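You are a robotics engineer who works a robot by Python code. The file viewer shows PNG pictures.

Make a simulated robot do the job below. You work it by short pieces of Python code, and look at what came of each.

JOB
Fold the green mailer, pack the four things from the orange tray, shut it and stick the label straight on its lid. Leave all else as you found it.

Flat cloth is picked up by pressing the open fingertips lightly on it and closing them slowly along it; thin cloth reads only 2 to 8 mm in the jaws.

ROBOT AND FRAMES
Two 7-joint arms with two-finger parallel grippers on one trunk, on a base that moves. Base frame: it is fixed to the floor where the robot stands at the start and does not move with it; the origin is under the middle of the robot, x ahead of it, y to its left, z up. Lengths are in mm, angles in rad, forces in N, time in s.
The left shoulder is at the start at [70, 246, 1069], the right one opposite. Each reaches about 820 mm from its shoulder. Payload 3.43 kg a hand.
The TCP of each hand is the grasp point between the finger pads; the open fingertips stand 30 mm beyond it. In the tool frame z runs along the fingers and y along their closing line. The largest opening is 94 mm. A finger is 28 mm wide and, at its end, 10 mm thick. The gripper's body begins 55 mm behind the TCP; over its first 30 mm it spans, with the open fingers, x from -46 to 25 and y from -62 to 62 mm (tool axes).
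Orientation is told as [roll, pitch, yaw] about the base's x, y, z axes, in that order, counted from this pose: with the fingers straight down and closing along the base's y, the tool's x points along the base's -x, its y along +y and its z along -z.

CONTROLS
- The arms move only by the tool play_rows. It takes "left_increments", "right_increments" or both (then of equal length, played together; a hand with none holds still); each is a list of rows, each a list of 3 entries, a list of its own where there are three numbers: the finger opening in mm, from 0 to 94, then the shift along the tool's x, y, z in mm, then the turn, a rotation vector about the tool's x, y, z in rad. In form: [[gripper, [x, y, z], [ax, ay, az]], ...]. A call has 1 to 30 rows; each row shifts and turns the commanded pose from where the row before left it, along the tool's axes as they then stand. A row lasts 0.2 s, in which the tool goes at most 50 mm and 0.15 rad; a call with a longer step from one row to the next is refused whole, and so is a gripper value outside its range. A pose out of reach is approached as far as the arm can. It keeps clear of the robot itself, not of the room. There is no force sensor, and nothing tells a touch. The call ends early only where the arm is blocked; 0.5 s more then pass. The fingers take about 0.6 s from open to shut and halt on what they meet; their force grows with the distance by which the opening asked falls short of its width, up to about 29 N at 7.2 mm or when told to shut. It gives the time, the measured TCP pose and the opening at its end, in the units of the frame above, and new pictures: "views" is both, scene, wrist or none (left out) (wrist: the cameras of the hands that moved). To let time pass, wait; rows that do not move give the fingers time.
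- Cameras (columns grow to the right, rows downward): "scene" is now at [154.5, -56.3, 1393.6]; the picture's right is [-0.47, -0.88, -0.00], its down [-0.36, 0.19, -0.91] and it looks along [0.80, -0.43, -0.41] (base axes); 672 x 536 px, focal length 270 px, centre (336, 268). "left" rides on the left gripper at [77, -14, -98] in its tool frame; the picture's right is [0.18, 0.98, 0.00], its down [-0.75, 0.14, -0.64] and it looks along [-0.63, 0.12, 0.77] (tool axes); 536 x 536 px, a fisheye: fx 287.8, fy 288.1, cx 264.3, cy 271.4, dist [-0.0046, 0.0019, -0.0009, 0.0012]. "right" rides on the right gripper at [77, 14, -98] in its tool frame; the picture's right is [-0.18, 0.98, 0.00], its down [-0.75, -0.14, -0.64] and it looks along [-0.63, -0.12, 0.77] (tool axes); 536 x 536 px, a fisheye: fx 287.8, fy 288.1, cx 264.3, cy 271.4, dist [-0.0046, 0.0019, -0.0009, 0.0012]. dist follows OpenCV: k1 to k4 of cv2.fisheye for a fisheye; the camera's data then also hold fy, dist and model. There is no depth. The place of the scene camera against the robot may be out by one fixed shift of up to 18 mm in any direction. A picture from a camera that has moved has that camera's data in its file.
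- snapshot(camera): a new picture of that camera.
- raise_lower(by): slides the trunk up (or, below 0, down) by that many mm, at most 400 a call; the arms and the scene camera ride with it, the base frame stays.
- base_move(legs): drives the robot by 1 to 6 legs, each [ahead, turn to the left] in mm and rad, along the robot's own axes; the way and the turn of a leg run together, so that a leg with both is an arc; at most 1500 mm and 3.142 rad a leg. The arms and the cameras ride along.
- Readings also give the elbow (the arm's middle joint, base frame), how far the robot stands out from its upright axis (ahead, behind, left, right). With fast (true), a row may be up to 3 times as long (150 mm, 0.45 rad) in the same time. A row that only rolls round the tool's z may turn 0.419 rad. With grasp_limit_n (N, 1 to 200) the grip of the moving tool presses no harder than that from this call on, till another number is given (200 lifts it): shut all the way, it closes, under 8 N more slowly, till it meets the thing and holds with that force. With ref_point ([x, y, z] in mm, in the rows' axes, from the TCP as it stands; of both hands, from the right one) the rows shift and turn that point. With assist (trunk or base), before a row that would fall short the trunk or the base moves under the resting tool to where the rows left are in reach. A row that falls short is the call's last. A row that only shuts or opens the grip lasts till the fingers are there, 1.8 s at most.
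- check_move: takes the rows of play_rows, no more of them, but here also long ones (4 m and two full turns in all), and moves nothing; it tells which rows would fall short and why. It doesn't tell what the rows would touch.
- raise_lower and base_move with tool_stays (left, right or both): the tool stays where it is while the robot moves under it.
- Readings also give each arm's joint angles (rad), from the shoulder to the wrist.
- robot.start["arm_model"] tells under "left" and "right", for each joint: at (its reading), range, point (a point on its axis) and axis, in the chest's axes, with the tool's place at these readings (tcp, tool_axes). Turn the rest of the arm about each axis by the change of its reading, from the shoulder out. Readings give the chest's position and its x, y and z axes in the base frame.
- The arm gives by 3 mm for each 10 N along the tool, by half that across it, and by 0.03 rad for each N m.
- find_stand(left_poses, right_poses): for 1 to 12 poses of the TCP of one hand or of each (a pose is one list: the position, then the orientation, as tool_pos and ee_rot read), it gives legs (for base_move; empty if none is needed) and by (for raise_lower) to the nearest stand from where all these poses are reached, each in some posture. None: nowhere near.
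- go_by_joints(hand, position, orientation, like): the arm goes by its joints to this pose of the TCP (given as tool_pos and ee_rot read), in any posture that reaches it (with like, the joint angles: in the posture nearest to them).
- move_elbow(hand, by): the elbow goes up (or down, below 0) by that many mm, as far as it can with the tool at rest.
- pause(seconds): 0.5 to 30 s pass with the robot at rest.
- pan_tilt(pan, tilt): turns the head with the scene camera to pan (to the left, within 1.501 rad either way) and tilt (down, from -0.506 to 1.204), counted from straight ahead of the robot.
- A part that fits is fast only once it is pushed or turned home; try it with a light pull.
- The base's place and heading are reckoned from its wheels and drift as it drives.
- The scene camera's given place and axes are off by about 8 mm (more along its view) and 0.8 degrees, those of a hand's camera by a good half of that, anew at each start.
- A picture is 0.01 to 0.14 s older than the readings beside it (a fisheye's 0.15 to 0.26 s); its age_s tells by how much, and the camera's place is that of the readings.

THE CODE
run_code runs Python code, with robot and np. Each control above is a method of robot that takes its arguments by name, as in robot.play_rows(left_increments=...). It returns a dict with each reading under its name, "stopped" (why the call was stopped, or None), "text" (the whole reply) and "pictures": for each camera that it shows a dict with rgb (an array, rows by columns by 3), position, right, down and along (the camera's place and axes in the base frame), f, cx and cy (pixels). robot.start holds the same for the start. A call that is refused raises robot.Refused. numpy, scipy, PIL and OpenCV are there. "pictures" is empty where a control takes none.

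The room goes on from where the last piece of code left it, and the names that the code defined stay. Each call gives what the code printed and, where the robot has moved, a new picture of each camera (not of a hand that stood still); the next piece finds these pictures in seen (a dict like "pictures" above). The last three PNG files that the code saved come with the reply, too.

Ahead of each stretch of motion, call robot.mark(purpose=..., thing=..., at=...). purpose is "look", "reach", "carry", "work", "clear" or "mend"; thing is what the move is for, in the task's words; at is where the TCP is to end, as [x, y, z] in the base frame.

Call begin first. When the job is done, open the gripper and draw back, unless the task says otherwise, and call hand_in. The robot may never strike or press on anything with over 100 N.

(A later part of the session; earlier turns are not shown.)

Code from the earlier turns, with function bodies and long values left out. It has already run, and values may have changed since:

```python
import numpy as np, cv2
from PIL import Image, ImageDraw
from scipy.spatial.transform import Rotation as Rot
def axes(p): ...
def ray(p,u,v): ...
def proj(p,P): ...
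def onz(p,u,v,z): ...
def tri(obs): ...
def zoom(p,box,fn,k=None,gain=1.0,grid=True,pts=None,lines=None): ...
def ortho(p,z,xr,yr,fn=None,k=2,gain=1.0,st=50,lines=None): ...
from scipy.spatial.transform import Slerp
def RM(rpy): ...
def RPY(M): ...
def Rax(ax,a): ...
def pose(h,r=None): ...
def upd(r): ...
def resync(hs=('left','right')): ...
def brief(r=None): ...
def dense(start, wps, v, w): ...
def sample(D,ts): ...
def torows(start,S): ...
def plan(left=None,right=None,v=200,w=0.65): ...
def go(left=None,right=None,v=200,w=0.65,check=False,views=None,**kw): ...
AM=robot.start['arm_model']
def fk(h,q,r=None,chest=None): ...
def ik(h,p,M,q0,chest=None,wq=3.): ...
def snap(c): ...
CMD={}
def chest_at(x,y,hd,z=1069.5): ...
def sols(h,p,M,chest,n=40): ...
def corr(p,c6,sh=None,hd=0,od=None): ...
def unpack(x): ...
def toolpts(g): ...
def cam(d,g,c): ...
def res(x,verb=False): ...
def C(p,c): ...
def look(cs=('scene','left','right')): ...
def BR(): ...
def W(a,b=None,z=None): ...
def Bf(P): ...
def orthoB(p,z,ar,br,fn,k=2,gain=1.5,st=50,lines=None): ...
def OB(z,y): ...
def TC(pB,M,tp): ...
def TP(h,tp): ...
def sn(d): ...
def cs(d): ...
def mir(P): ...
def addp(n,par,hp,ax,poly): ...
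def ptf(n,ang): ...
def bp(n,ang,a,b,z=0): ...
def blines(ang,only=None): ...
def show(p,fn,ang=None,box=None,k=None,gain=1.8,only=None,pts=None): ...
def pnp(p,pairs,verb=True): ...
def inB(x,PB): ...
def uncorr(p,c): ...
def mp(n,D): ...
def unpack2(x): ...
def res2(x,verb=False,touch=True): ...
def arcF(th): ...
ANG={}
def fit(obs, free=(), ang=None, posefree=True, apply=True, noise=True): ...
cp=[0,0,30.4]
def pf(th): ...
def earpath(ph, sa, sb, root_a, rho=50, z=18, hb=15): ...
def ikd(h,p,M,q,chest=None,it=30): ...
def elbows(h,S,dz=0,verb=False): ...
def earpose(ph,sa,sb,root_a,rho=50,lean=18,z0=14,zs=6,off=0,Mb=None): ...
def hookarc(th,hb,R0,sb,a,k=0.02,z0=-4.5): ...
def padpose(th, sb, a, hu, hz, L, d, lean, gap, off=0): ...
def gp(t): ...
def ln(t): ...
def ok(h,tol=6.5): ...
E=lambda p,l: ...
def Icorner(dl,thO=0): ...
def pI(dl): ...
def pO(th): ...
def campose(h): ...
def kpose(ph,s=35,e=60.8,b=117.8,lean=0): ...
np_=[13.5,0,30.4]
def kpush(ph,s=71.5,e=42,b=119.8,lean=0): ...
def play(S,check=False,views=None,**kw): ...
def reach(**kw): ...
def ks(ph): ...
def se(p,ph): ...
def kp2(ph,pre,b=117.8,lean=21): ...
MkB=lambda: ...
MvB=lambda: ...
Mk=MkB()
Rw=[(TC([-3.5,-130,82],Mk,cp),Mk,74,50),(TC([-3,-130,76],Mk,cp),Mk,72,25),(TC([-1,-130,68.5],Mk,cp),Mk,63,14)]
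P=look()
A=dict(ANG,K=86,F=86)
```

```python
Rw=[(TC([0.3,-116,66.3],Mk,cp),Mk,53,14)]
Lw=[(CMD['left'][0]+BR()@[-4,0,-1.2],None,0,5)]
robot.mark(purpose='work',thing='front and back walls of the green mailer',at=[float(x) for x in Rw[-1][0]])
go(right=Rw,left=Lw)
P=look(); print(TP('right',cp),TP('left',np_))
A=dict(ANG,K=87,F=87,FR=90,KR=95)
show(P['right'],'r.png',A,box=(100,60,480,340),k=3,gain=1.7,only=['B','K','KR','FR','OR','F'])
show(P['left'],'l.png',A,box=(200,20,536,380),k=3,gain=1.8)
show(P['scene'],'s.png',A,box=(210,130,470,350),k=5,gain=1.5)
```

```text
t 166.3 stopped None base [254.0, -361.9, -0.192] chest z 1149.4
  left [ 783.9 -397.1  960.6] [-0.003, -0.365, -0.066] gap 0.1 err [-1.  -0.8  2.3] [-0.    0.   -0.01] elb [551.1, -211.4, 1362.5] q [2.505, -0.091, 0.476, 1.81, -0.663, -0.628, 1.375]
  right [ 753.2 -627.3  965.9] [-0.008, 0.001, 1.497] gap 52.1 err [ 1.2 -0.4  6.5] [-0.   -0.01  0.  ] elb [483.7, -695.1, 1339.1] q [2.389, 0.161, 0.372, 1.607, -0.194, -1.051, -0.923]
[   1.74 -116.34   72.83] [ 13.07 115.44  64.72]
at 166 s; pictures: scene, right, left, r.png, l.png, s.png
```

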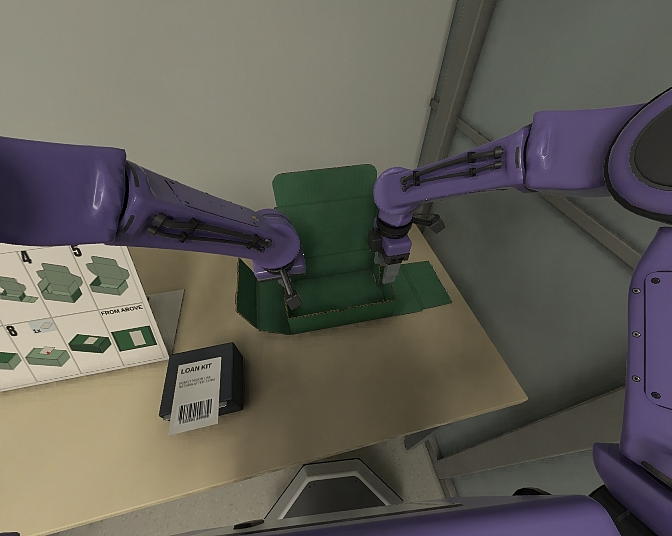

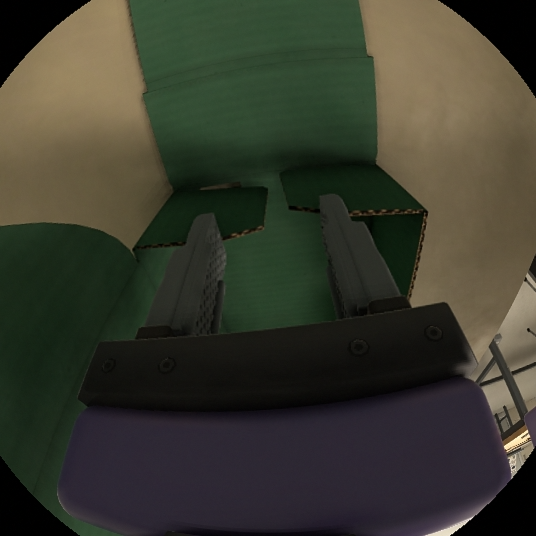

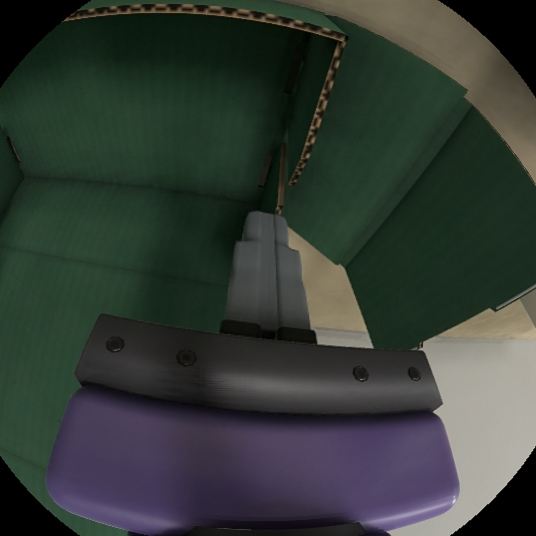

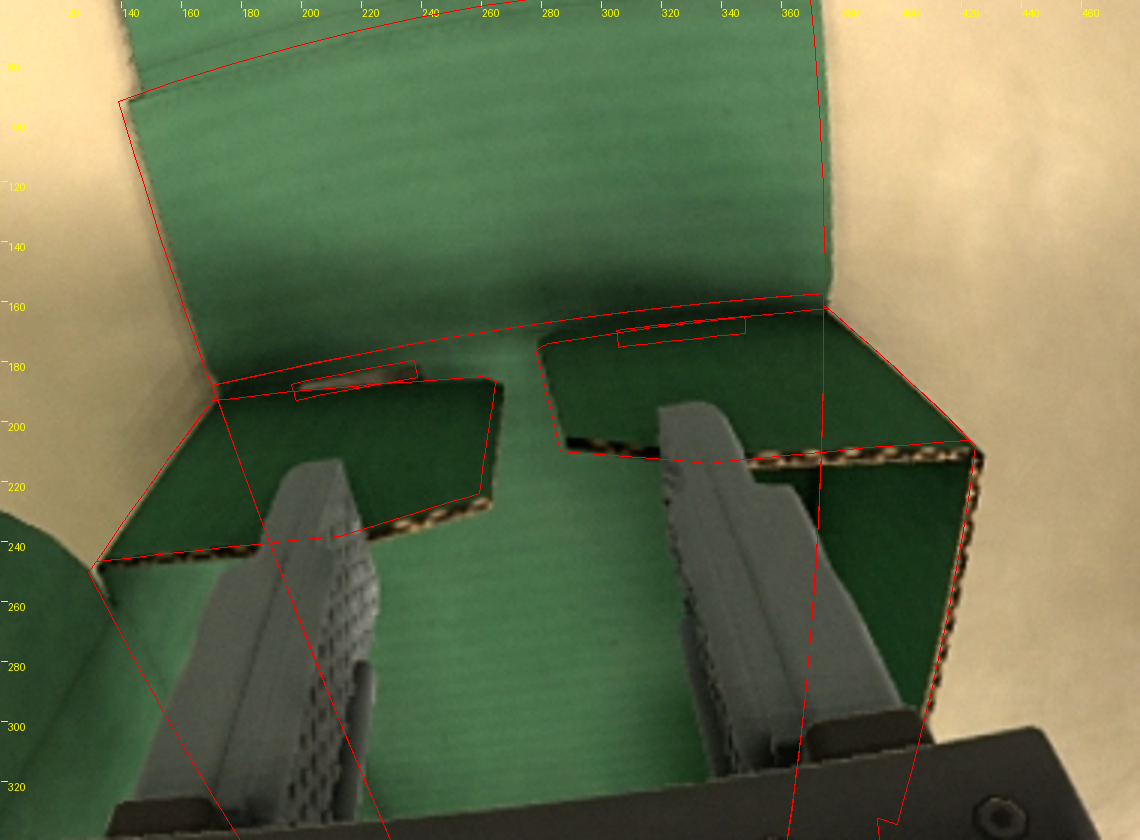

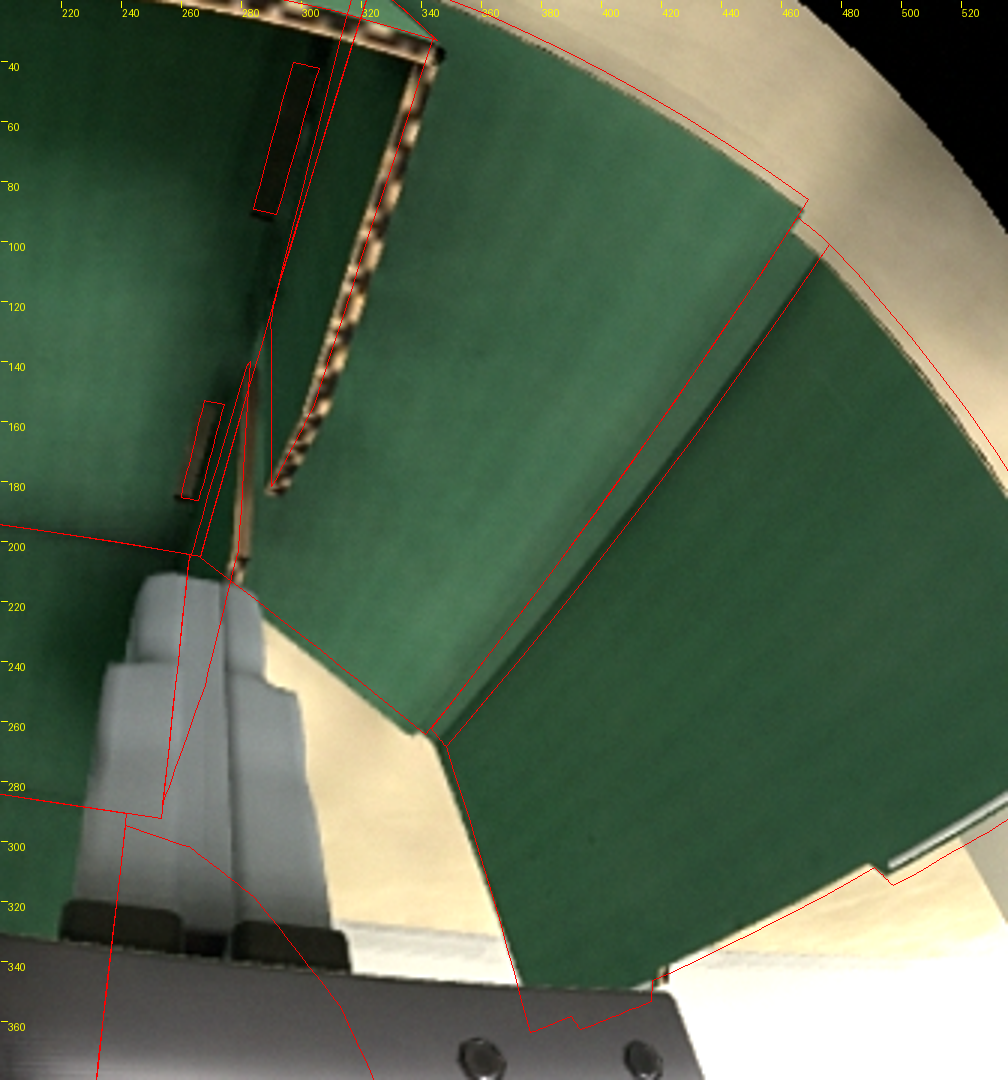

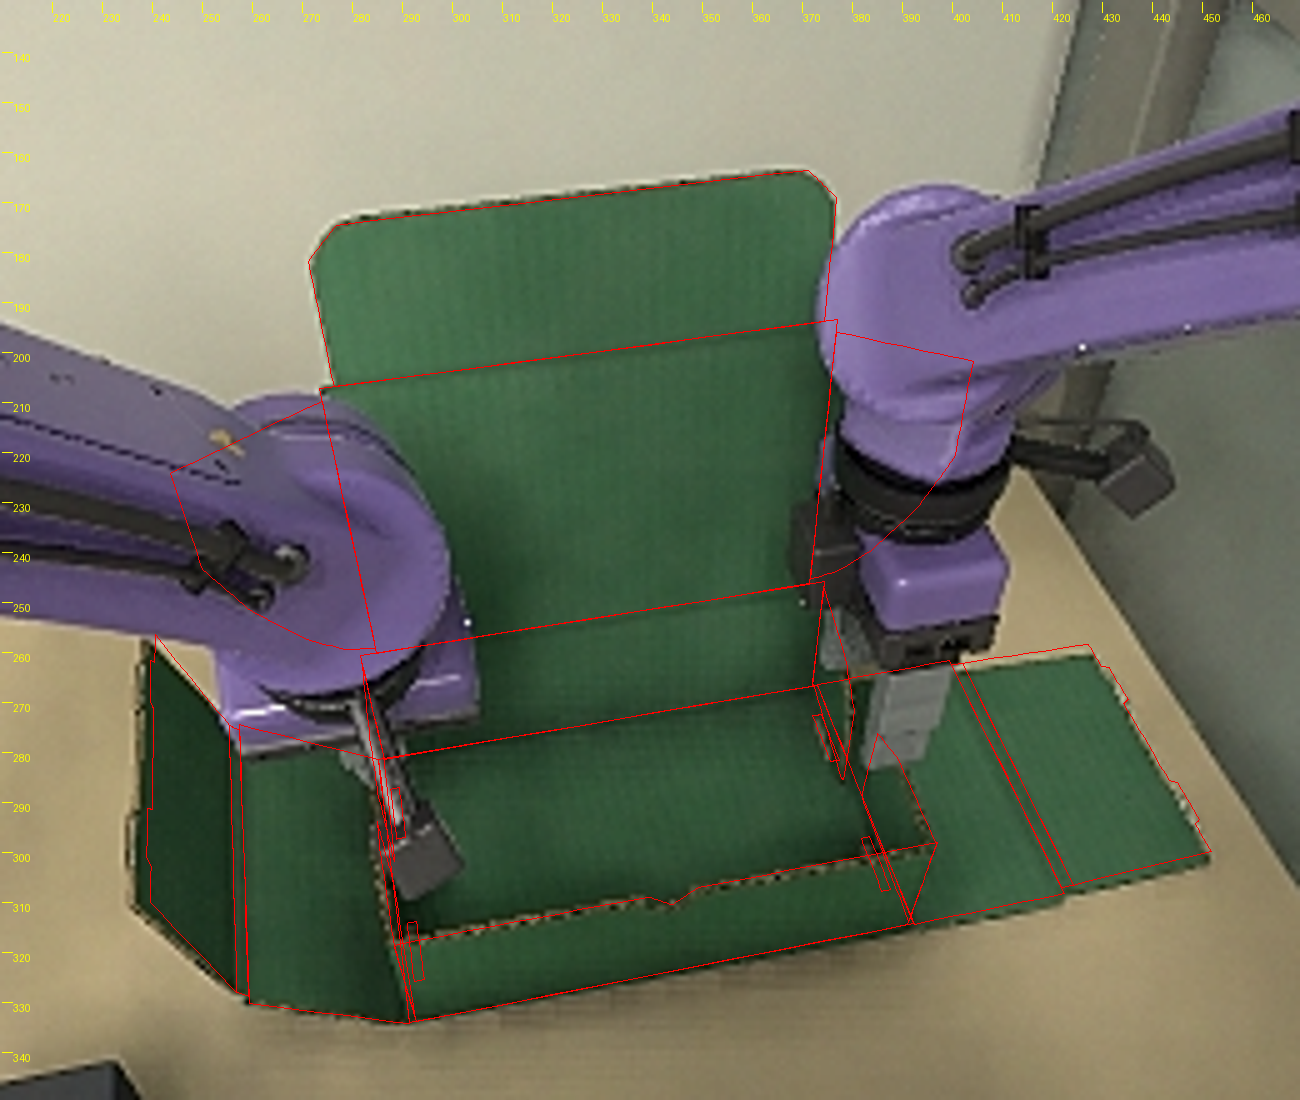

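```python
ANG.update(K=87,F=87,FR=90,KR=95,SL=16,IL=16)
fit([(P['left'],[('B',41,114.7,266,169.5),('KL',136.7,192.3,280.5,205,-1.3),('FL',-136.7,192.3,291.5,183,-1.3),('OL',78.5,199.7,337,264),('OL',-78.5,199.7,466,89),('F',-154.4,119,345,37),('IL',27,280.8,420,342),('IL',-27,280.8,490,308)]),
     (P['right'],[('FR',-136.7,-192.3,288,207,-1.3),('KR',136.7,-192.3,263,227,-1.3),('F',-154.4,-119,425,211),('OR',78.5,-199.7,142,92),('OR',-78.5,-199.7,373,56)]),
     (P['scene'],[('T',309,-111,376.5,194),('T',309,111,274,207),('OR',78.5,-199.7,399.5,262.5),('IR',-72,-280.8,450.5,300),('IL',72,280.8,238,258),('IL',-72,280.8,236.5,311)])],free=['K','KL','F','FL','OL','FR','KR','IL'])
def side(thO,dl):
    H=np.array([121.3,-1.3]); E=H+77.3*np.array([cs(thO),sn(thO)]); J=E+6.3*np.array([cs(thO+dl/2),sn(thO+dl/2)]); al=thO+dl
    return H,E,J,J+74.4*np.array([cs(al),sn(al)]),al
FP=np.array([(0,0),(0,22),(-2.1,22),(-2.1,80),(17,85),(17,22),(10,22),(10,3),(7,0)],float)
def fingers(c,lean,gap):
    y=np.array([cs(lean),-sn(lean)]); up=np.array([sn(lean),cs(lean)])
    return [c+s*(gap/2+FP[:,:1])*y+FP[:,1:]*up for s in(-1,1)]
def rollpose(thO,dl,rho,lean,gap=None,press=0,oclr=0):
    H,E,J,T_,al=side(thO,dl); d=np.array([cs(al),sn(al)]); n=np.array([sn(al),-cs(al)])
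    def place(gap):
        Fi=fingers(np.zeros(2),lean,gap)[0]; Fd=np.vstack([np.linspace(Fi[i],Fi[(i+1)%9],30) for i in range(9)])
        c=J+rho*d-(Fi[0]+Fi[8])/2; q=Fd+c-J; m=(q@d<=74.4)&(q@d>=0)
        return c+(1.3-press-(q[m]@n).min())*n
    if gap is None:
        dO=np.array([cs(thO),sn(thO)]); nO=np.array([sn(thO),-cs(thO)])
        for gap in np.arange(94,-0.1,-0.25):
            Fo=fingers(place(gap),lean,gap)[1]; Fd=np.vstack([np.linspace(Fo[i],Fo[(i+1)%9],30) for i in range(9)])-H; m=Fd@dO<=78
            if m.any() and (Fd[m]@nO).min()<=1.3+oclr: break
    return place(gap),lean,float(gap)
def wp2(c,lean,gap,sb=1,a=0,sp=None):
    M=OB([0,-sb*sn(lean),-cs(lean)],[0,1,0]); w=(TC([a,sb*c[0],c[1]],M,cp),M,gap)
    return w+(sp,) if sp else w
def draw2(seq,fn,k=4):
    im=Image.new('RGB',(300*k,230*k),'white'); d=ImageDraw.Draw(im); T=lambda p:((p[0]-20)*k,(215-p[1])*k)
    cols=['red','blue','green','orange','purple','black','brown','teal']
    d.line([T((20,0)),T((320,0))],fill='gray')
    for i,(cfg,ps) in enumerate(seq):
        H,E,J,T_,al=side(*cfg); d.line([T(q) for q in(H,E,J,T_)],fill=cols[i%8],width=int(2.6*k))
        for F_ in fingers(*ps): d.line([T(q) for q in list(F_)+[F_[0]]],fill=cols[i%8])
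    im.save(fn)
dl0=ANG['SL']+ANG['IL']; print(ANG['OL'],dl0,side(ANG['OL'],dl0))
cfgs=[(ANG['OL'],dl0,34,0,0),(52,dl0+7,34,3,0),(68,dl0+16,38,8,10),(82,58,42,15,35),(88,72,45,22,56),(90,88,47,25,None),(90,105,50,22,None),(90,125,54,15,None),(90,145,58,8,None),(90,162,60,3,None)]
seq=[((c[0],c[1]),rollpose(*c)) for c in cfgs]
for s_ in seq: print(s_)
draw2(seq,'d.png')
```

```text
rms 0.66 shift B [0.01 0.72 0.  ] yaw deg -0.69 {'K': 86.8, 'KL': 89.3, 'F': 87.1, 'FL': 88.2, 'OL': 36.1, 'FR': 89.0, 'KR': 97.0, 'IL': 21.5} cam [ 0.05 -1.08 -1.4   0.03  0.42 -0.53 -0.07  0.66 -0.96]
36.12167639511633 37.45154210638506 (array([121.3,  -1.3]), array([183.74,  44.27]), array([187.37,  49.42]), array([208.41, 120.78]), 73.5732185015014)
((36.12167639511633, 37.45154210638506), (array([226.6 ,  74.33]), 0, 0.0))
((52, 44.45154210638506), (array([181.21, 100.51]), 3, 0.0))
((68, 53.45154210638506), (array([142.09, 110.19]), 8, 10.0))
((82, 58), (array([119.7 , 104.82]), 15, 35.0))
((88, 72), (array([107.88,  86.1 ]), 22, 56.0))
((90, 88), (array([97.8, 71.9]), 25, 54.25))
((90, 105), (array([96.45, 58.34]), 22, 56.25))
((90, 125), (array([97.57, 43.59]), 15, 51.75))
((90, 145), (array([102.17,  29.58]), 8, 41.0))
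((90, 162), (array([109.56,  20.45]), 3, 28.0))
at 166 s; pictures: d.png
```

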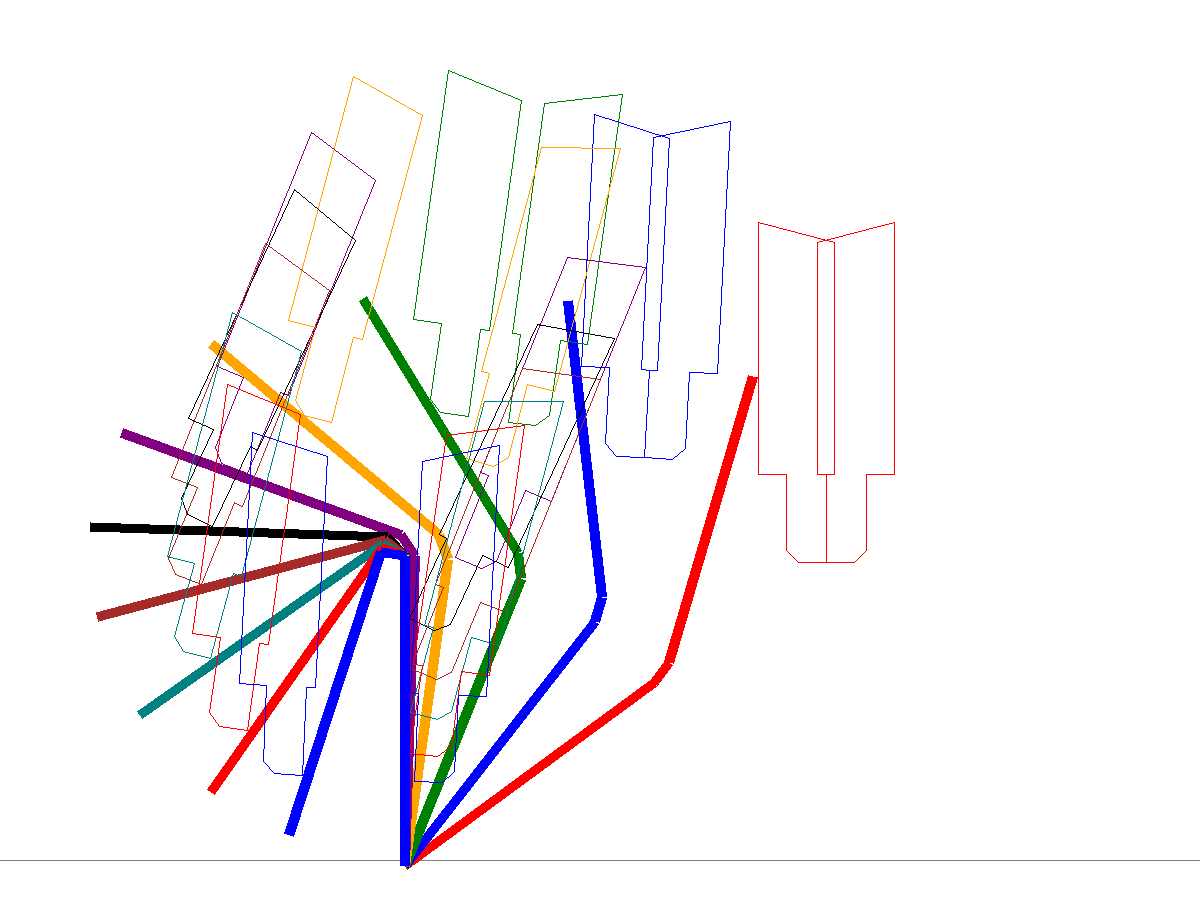

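```python
cfgs=[(36.1,dl0,30,20,10,-5),(46,47,32,22,30),(58,60,38,26,60),(68,78,41,30,76),(74,95,42,30,70),(80,102,44,28,None),(90,112,47,22,None),(90,128,53,15,None),(90,146,58,8,None),(90,160,60,3,None)]
seq=[((c[0],c[1]),rollpose(*c)) for c in cfgs]
for s_ in seq: print(s_)
draw2(seq[:7],'d.png')
c0=seq[0][1][0]
pL,ML=CMD['left'][:2]
Mmid=Slerp([0,1],Rot.from_matrix([ML,wp2(c0,20,10)[1]]))
L0=[(pL+[0,0,22],None,0,70),(TC([14,150,122],Mmid(.4).as_matrix(),cp),Mmid(.4).as_matrix(),0),(TC([3,205,138],Mmid(.8).as_matrix(),cp),Mmid(.8).as_matrix(),5),wp2([238,122],20,10),wp2(c0+[4,6],20,10,sp=120),wp2(c0,20,10,sp=80)]
L1=[wp2(*s_[1],sp=70) for s_ in seq[1:5]]
L2=[wp2(*s_[1],sp=45) for s_ in seq[5:]]
S=plan(left=L0+L1+L2)['left']; elbows('left',S)
print('wrist',[np.round(p-M[:,2]*190) for p,M,g in S[::3]])
reach(left=L0+L1+L2)
p=P['scene']; print('card right edge', onz(p,170,359,862), [onz(p,121,227,z) for z in(1100,1150)])
```

```text
((36.1, 37.45154210638506), (array([221.53,  70.05]), 20, 10.0))
((46, 47), (array([198.6 ,  85.54]), 22, 30.0))
((58, 60), (array([177.72,  90.99]), 26, 60.0))
((68, 78), (array([151.23,  79.85]), 30, 76.0))
((74, 95), (array([131.89,  69.54]), 30, 70.0))
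((80, 102), (array([111.12,  68.01]), 28, 48.75))
((90, 112), (array([98.45, 54.33]), 22, 52.0))
((90, 128), (array([98.64, 42.05]), 15, 49.5))
((90, 146), (array([102.55,  28.96]), 8, 40.25))
((90, 160), (array([108.56,  21.34]), 3, 29.75))
left dz 0 elbow min y [ 549.38 -211.76 1364.05] max j1 2.54 end [ 609.55 -177.59 1307.02    2.23    0.07    0.57    1.59   -0.36   -0.95    1.12] emax 0.2
wrist [array([ 717., -392., 1142.]), array([ 746., -316., 1200.]), array([ 788., -202., 1178.]), array([ 786., -223., 1147.]), array([ 784., -241., 1146.]), array([ 782., -269., 1123.]), array([ 779., -304., 1125.]), array([ 774., -353., 1118.]), array([ 771., -391., 1104.])]
check 25 rows: every row is in reach
card right edge [ 709.81 -123.01  862.  ] [array([ 869.52, -128.51, 1100.  ]), array([ 796.57, -170.28, 1150.  ])]
at 166 s; pictures: scene, d.png
```

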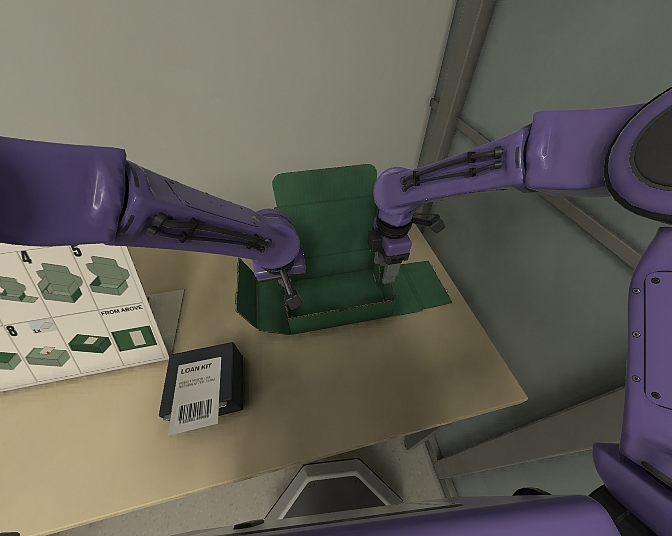

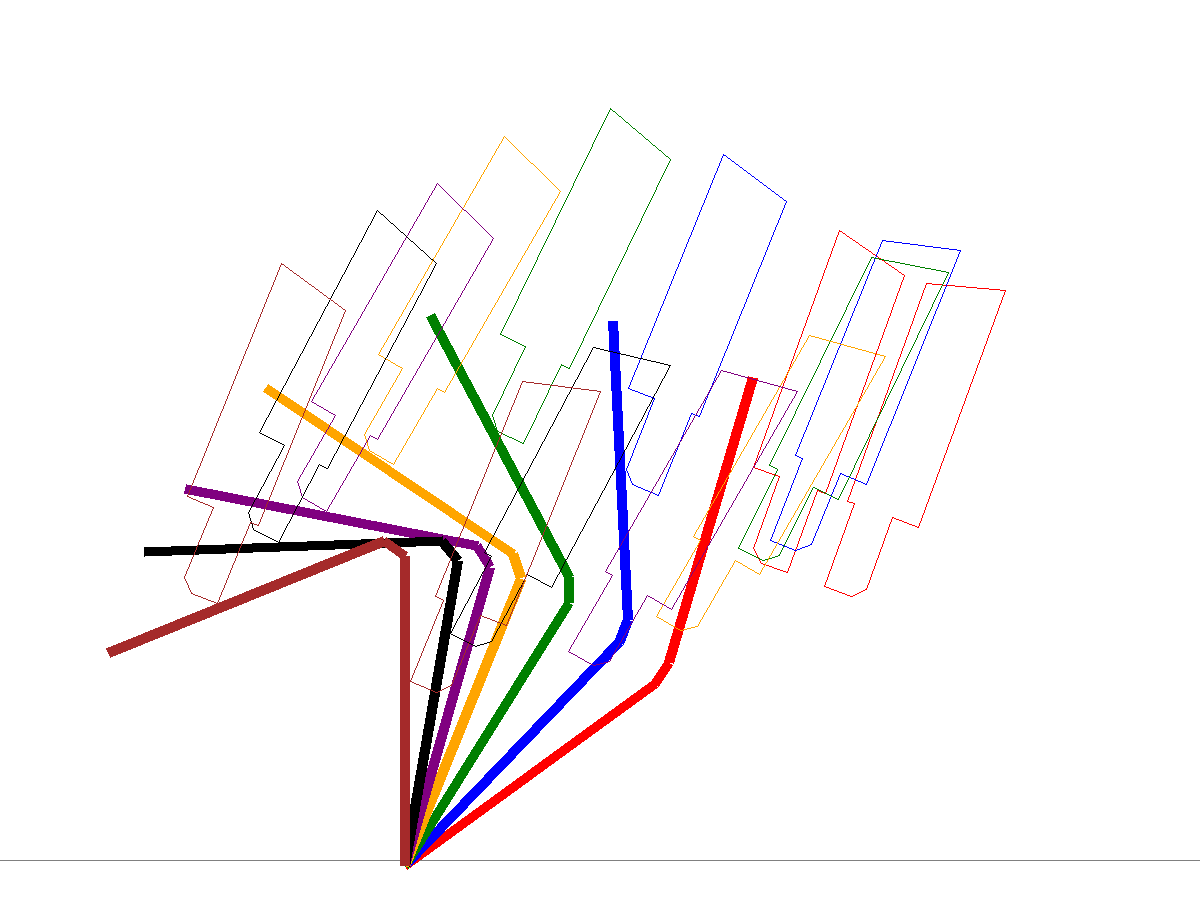

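```python
cfgs[0]=(36.1,dl0,28,10,8,-5); cfgs[1]=(46,47,32,17,30); cfgs[2]=(58,60,38,25,60)
seq=[((c[0],c[1]),rollpose(*c)) for c in cfgs]; c0=seq[0][1][0]; print(seq[:3])
Mmid=Slerp([0,1],Rot.from_matrix([ML,wp2(c0,10,8)[1]]))
L0=[(pL+[0,0,22],None,0,70),(TC([14,150,122],Mmid(.4).as_matrix(),cp),Mmid(.4).as_matrix(),0),(TC([3,200,138],Mmid(.85).as_matrix(),cp),Mmid(.85).as_matrix(),5),wp2([236,132],10,8),wp2([238,112],10,8),wp2(c0+[3,8],10,8,sp=120),wp2(c0,10,8,sp=80)]
robot.mark(purpose='reach',thing='left inner wall of the green mailer',at=[float(x) for x in L0[-1][0]])
go(left=L0,v=170)
P=look(); print(TP('right',cp),TP('left',cp))
show(P['right'],'r.png',ANG,box=(100,60,480,340),k=3,gain=1.7,only=['B','K','KR','FR','OR','F'])
show(P['left'],'l.png',ANG,k=2,gain=1.8)
show(P['scene'],'s.png',ANG,box=(180,130,470,350),k=4,gain=1.5)
```

```text
[((36.1, 37.45154210638506), (array([226.79,  67.84]), 10, 8.0)), ((46, 47), (array([199.67,  87.09]), 17, 30.0)), ((58, 60), (array([178.01,  91.54]), 25, 60.0))]
t 169.6 stopped None base [254.0, -361.9, -0.192] chest z 1149.7
  left [ 781.3 -281.2  962.9] [-0.176, 0.0, -0.091] gap 7.8 err [ 0.6 -1.9  2.5] [-0.  0. -0.] elb [584.5, -49.4, 1326.6] q [2.412, 0.499, 0.478, 1.822, -0.44, -0.981, 0.932]
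  right [ 753.4 -626.8  965.4] [-0.008, -0.001, 1.497] gap 52.1 err [1.4 0.1 6. ] [ 0.   -0.01  0.  ] elb [483.7, -695.1, 1339.1] q [2.389, 0.161, 0.374, 1.607, -0.194, -1.049, -0.923]
[   3.3  -116.46   72.33] [  0.71 224.9   70.3 ]
at 170 s; pictures: scene, left, r.png, l.png, s.png
```

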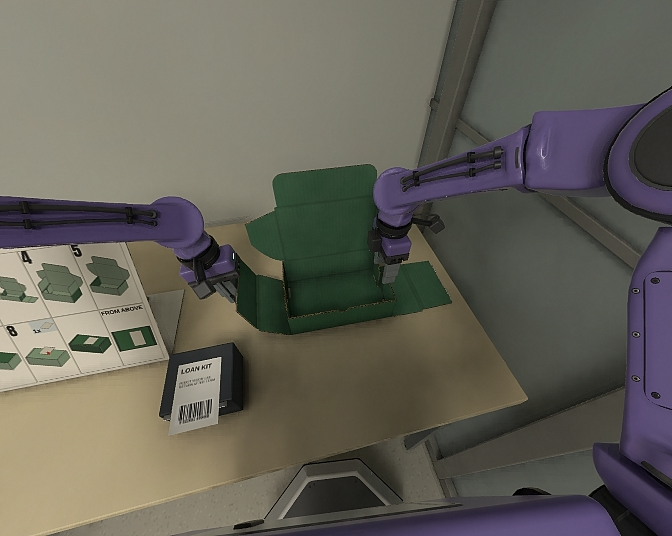

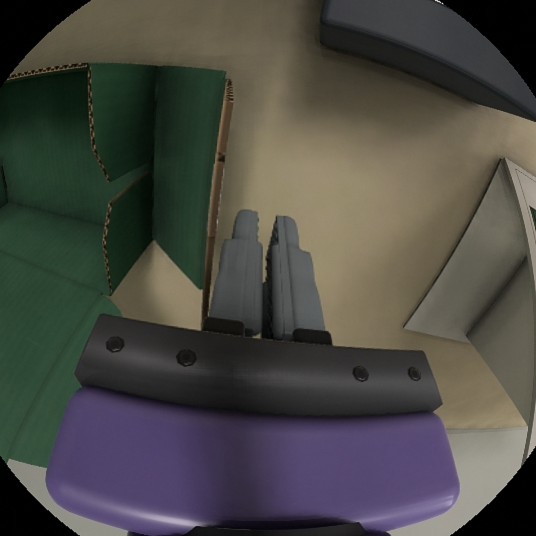

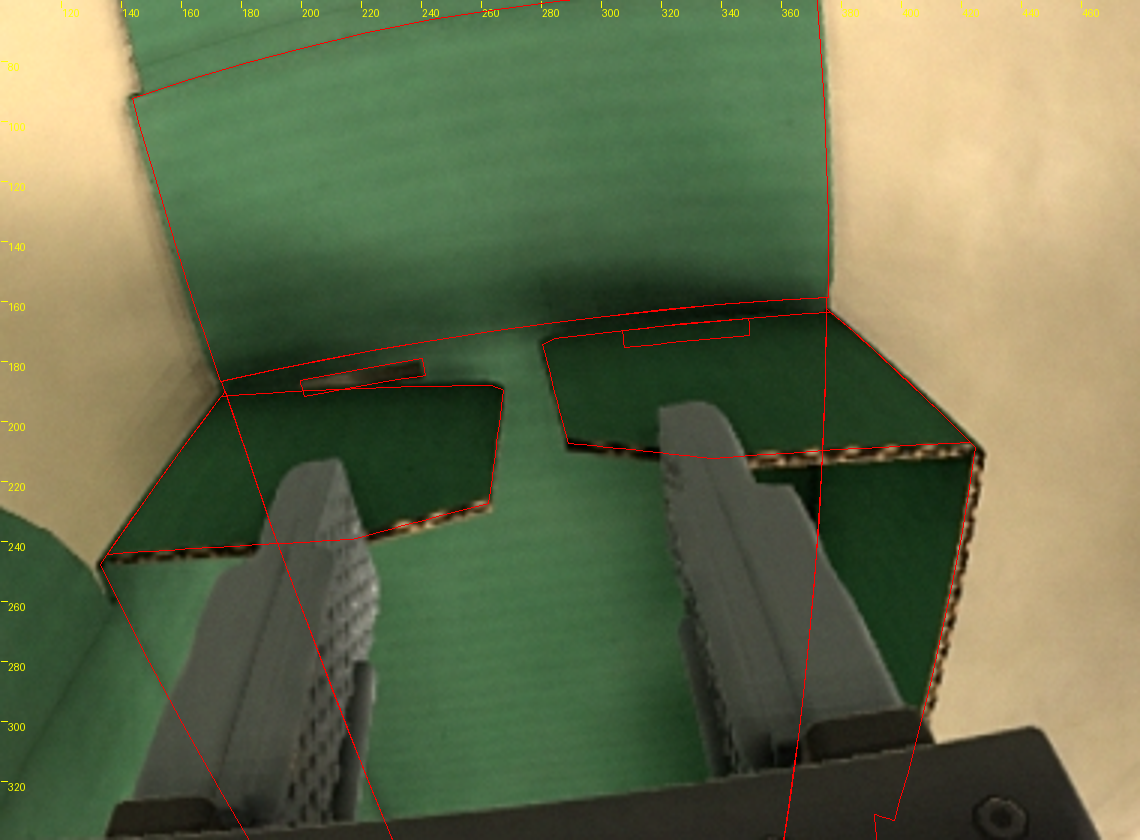

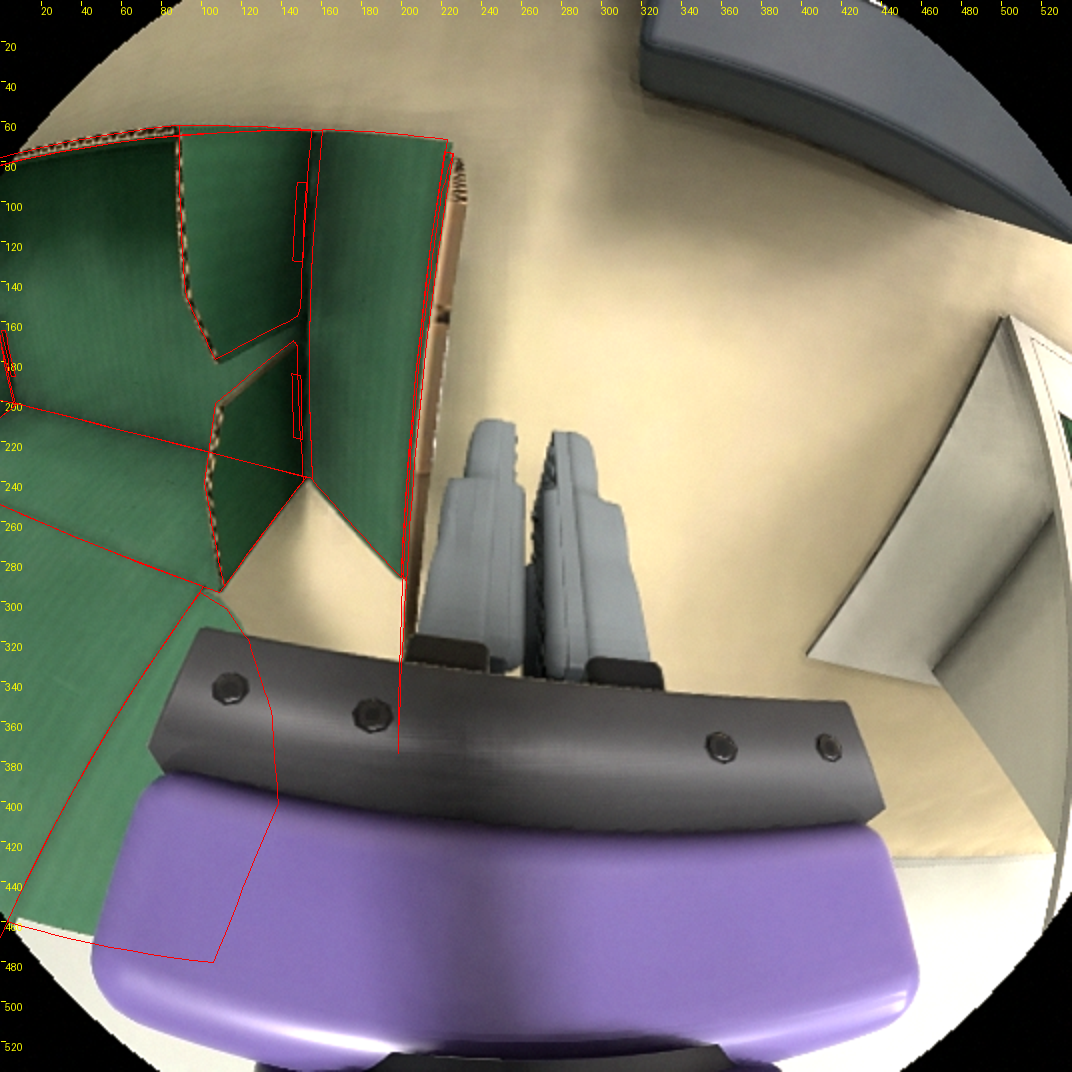

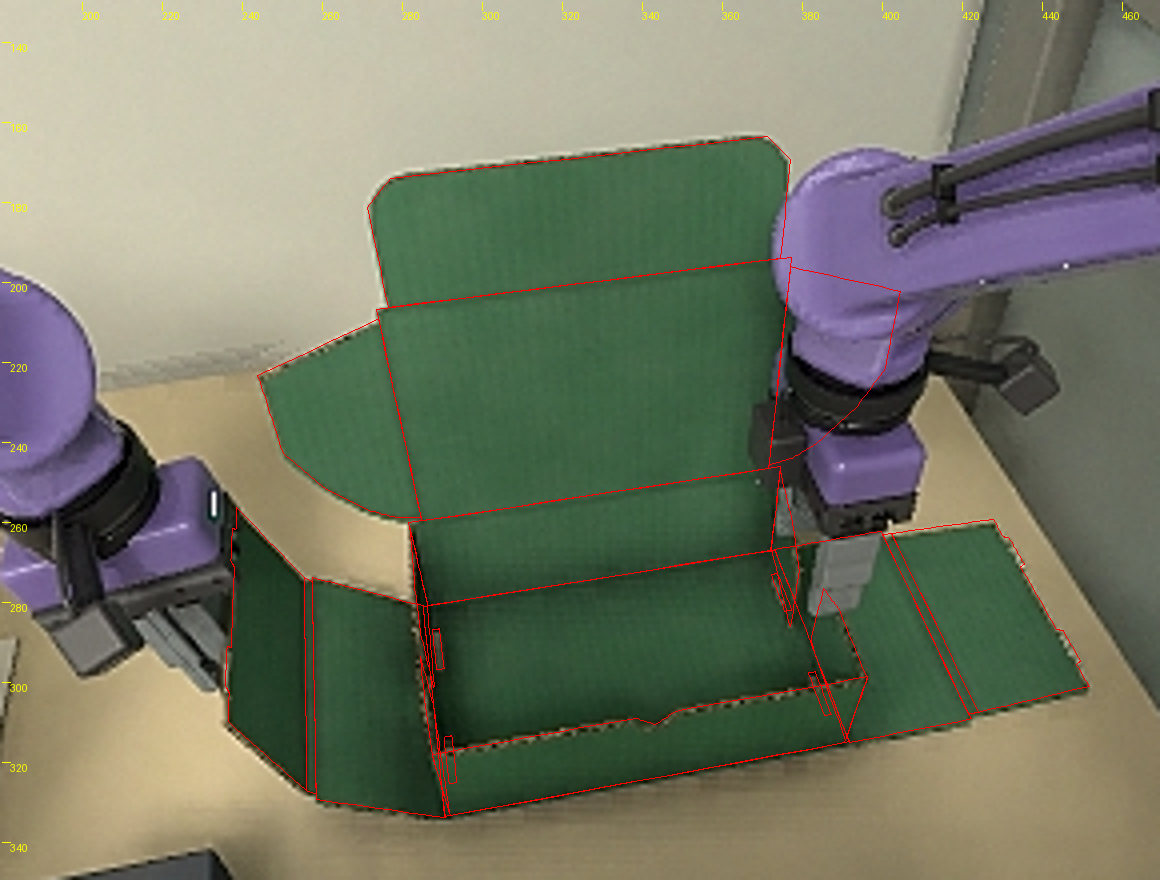

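```python
CMD['left'][0]=CMD['left'][0]+[0.3,-1.0,1.2]
L1=[wp2(*s_[1],sp=65) for s_ in seq[1:5]]
robot.mark(purpose='work',thing='left side wall of the green mailer',at=[float(x) for x in L1[-1][0]])
go(left=L1)
P=look(); print(TP('right',cp),TP('left',cp))
A=dict(ANG,OL=74,SL=47,IL=48)
show(P['right'],'r.png',A,box=(100,60,480,340),k=2,gain=1.7,only=['B','K','KR','FR','OR','F'])
show(P['left'],'l.png',A,k=2,gain=1.8)
show(P['scene'],'s.png',A,box=(180,130,470,350),k=4,gain=1.5)
```

```text
t 172.3 stopped None base [254.0, -361.9, -0.192] chest z 1147.5
  left [ 773.2 -363.2  960.9] [-0.527, 0.0, -0.092] gap 69.9 err [-0.1  0.8  2.4] [-0.    0.   -0.01] elb [605.3, -33.2, 1283.2] q [2.234, 0.585, 0.668, 1.801, -0.363, -0.77, 0.775]
  right [ 753.3 -626.7  965.4] [-0.008, -0.001, 1.497] gap 51.9 err [1.3 0.2 6. ] [ 0.   -0.01  0.  ] elb [479.8, -694.9, 1339.1] q [2.391, 0.161, 0.374, 1.606, -0.192, -1.052, -0.923]
[   3.2  -116.37   72.33] [ -0.27 132.54  71.96]
at 172 s; pictures: scene, left, r.png, l.png, s.png
```

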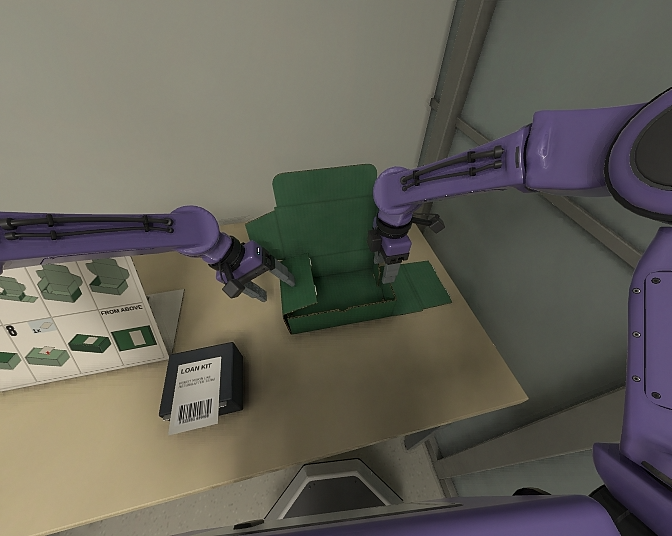

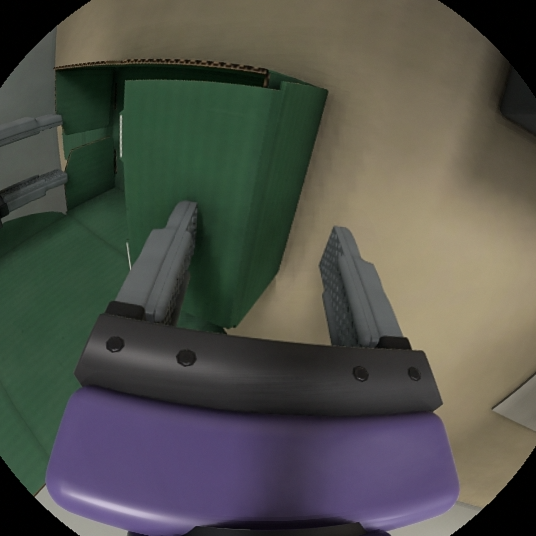

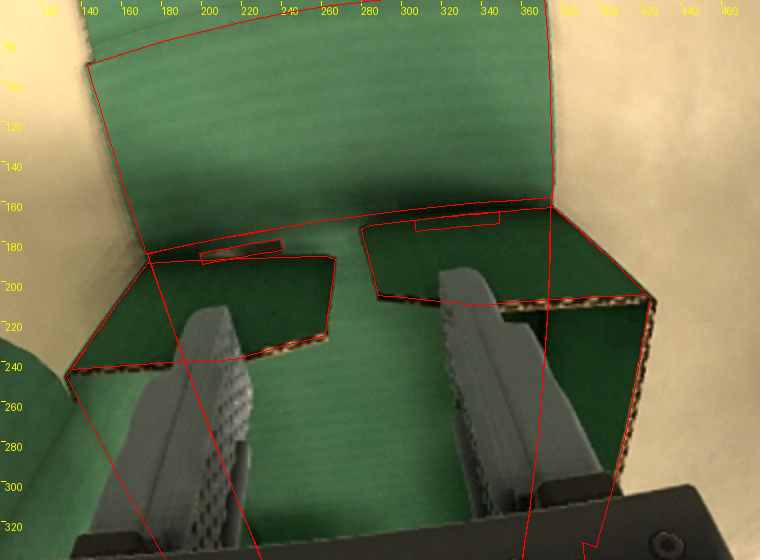

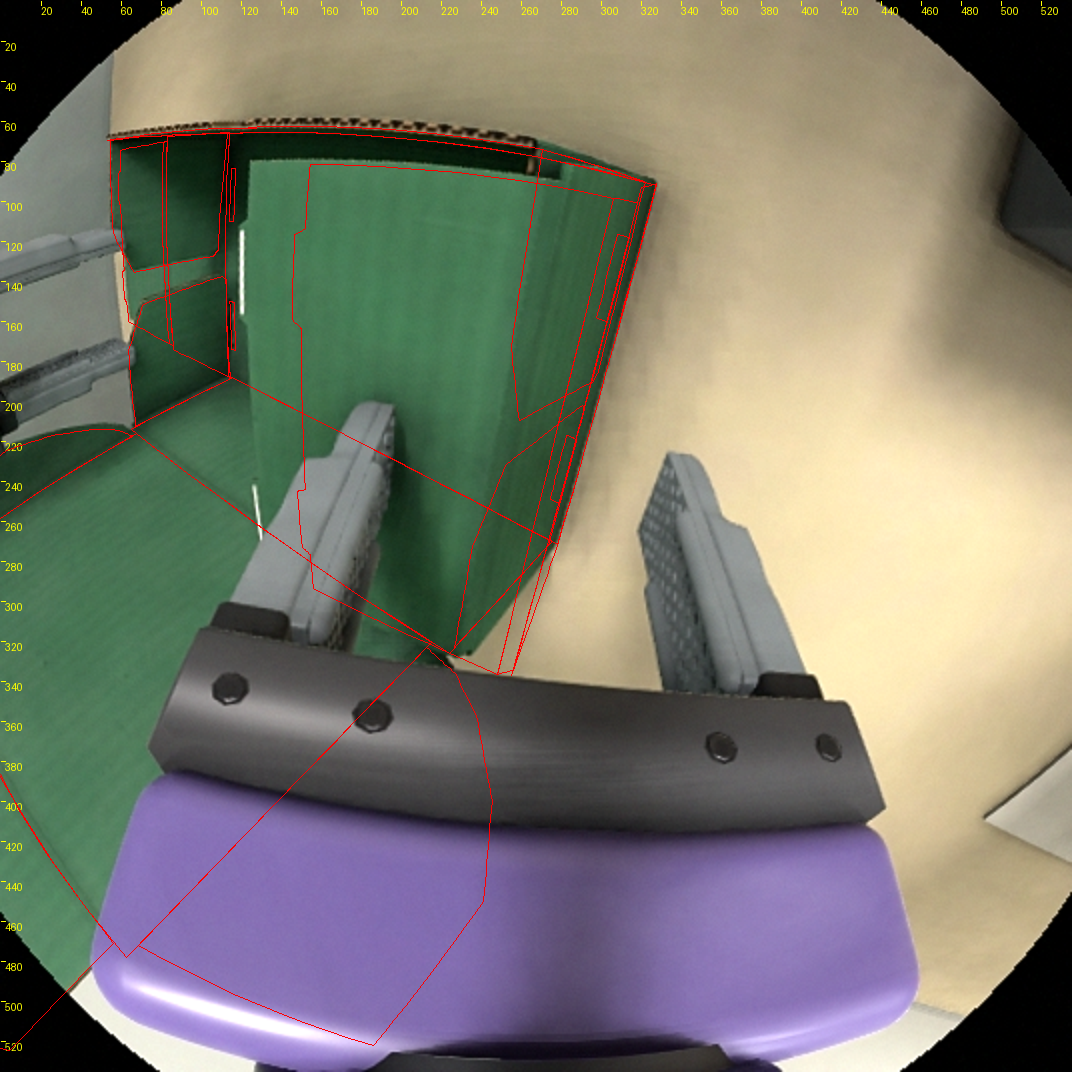

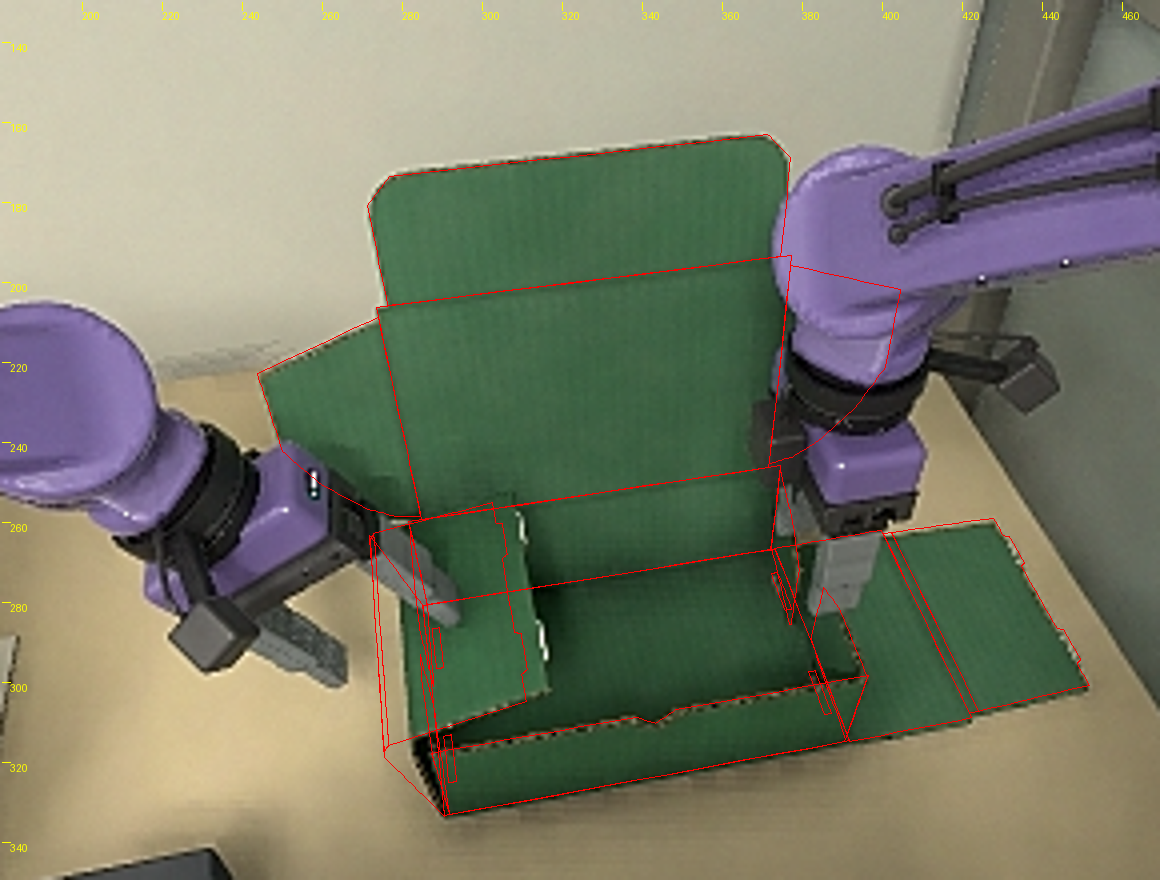

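```python
ANG.update(OL=85,SL=36,IL=37)
fit([(P['left'],[('IL',-72,280.8,124,79,-2.6),('OL',-78.5,199.7,285,81,-2.6),('OL',78.5,199.7,232,327,-2.6),('B',-78,122,326,91,-2.6),('B',78,122,278,271,-2.6)]),
     (P['scene'],[('T',309,-111,376.5,194),('T',309,111,274,207),('OR',78.5,-199.7,399.5,262.5),('IR',-72,-280.8,450.5,300),('IL',72,280.8,307.5,252.5),('IL',-72,280.8,316.5,302)])],free=['OL','IL'],posefree=False)
cfgs2=[(88,84,37,28,58),(90,98,43,25,None),(90,112,48,21,None),(90,128,53,15,None),(90,146,58,8,None),(90,160,60,3,None)]
seq2=[((c[0],c[1]),rollpose(*c)) for c in cfgs2]
for s_ in seq2: print(s_)
L2=[wp2(*s_[1],sp=45) for s_ in seq2]
if reach(left=L2):
    robot.mark(purpose='work',thing='left inner wall of the green mailer',at=[float(x) for x in L2[-1][0]])
    go(left=L2)
P=look(); print(TP('right',cp),TP('left',cp))
A=dict(ANG,OL=90,SL=80,IL=80)
show(P['right'],'r.png',A,box=(100,60,480,340),k=2,gain=1.7,only=['B','K','KR','FR','OR','F'])
show(P['left'],'l.png',A,k=2,gain=1.8)
show(P['scene'],'s.png',A,box=(180,130,470,350),k=4,gain=1.5)
```

```text
rms 0.91 shift B [-0. -0.  0.] yaw deg -0.0 {'OL': 86.4, 'IL': 46.0} cam [-1.28 -1.58  0.75  0.94  1.47 -0.48]
((88, 84), (array([112.35,  73.14]), 28, 58.0))
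((90, 98), (array([99.57, 65.17]), 25, 50.5))
((90, 112), (array([97.97, 54.3 ]), 21, 52.5))
((90, 128), (array([98.64, 42.05]), 15, 49.5))
((90, 146), (array([102.55,  28.96]), 8, 40.25))
((90, 160), (array([108.56,  21.34]), 3, 29.75))
check 10 rows: every row is in reach
t 174.9 stopped None base [254.0, -361.9, -0.192] chest z 1150.3
  left [ 771.6 -402.   916.6] [-0.064, 0.0, -0.088] gap 30.8 err [ 1.5 -1.2  2.2] [-0.01  0.   -0.  ] elb [612.2, -174.5, 1306.1] q [2.231, 0.073, 0.571, 1.599, -0.361, -0.939, 1.115]
  right [ 753.  -627.   965.2] [-0.007, -0.002, 1.498] gap 51.9 err [ 1.  -0.1  5.8] [ 0.   -0.01  0.  ] elb [484.0, -696.0, 1340.1] q [2.388, 0.161, 0.374, 1.606, -0.194, -1.049, -0.925]
[   2.89 -116.66   72.13] [  1.59 107.1   23.6 ]
at 175 s; pictures: scene, left, r.png, l.png, s.png
```

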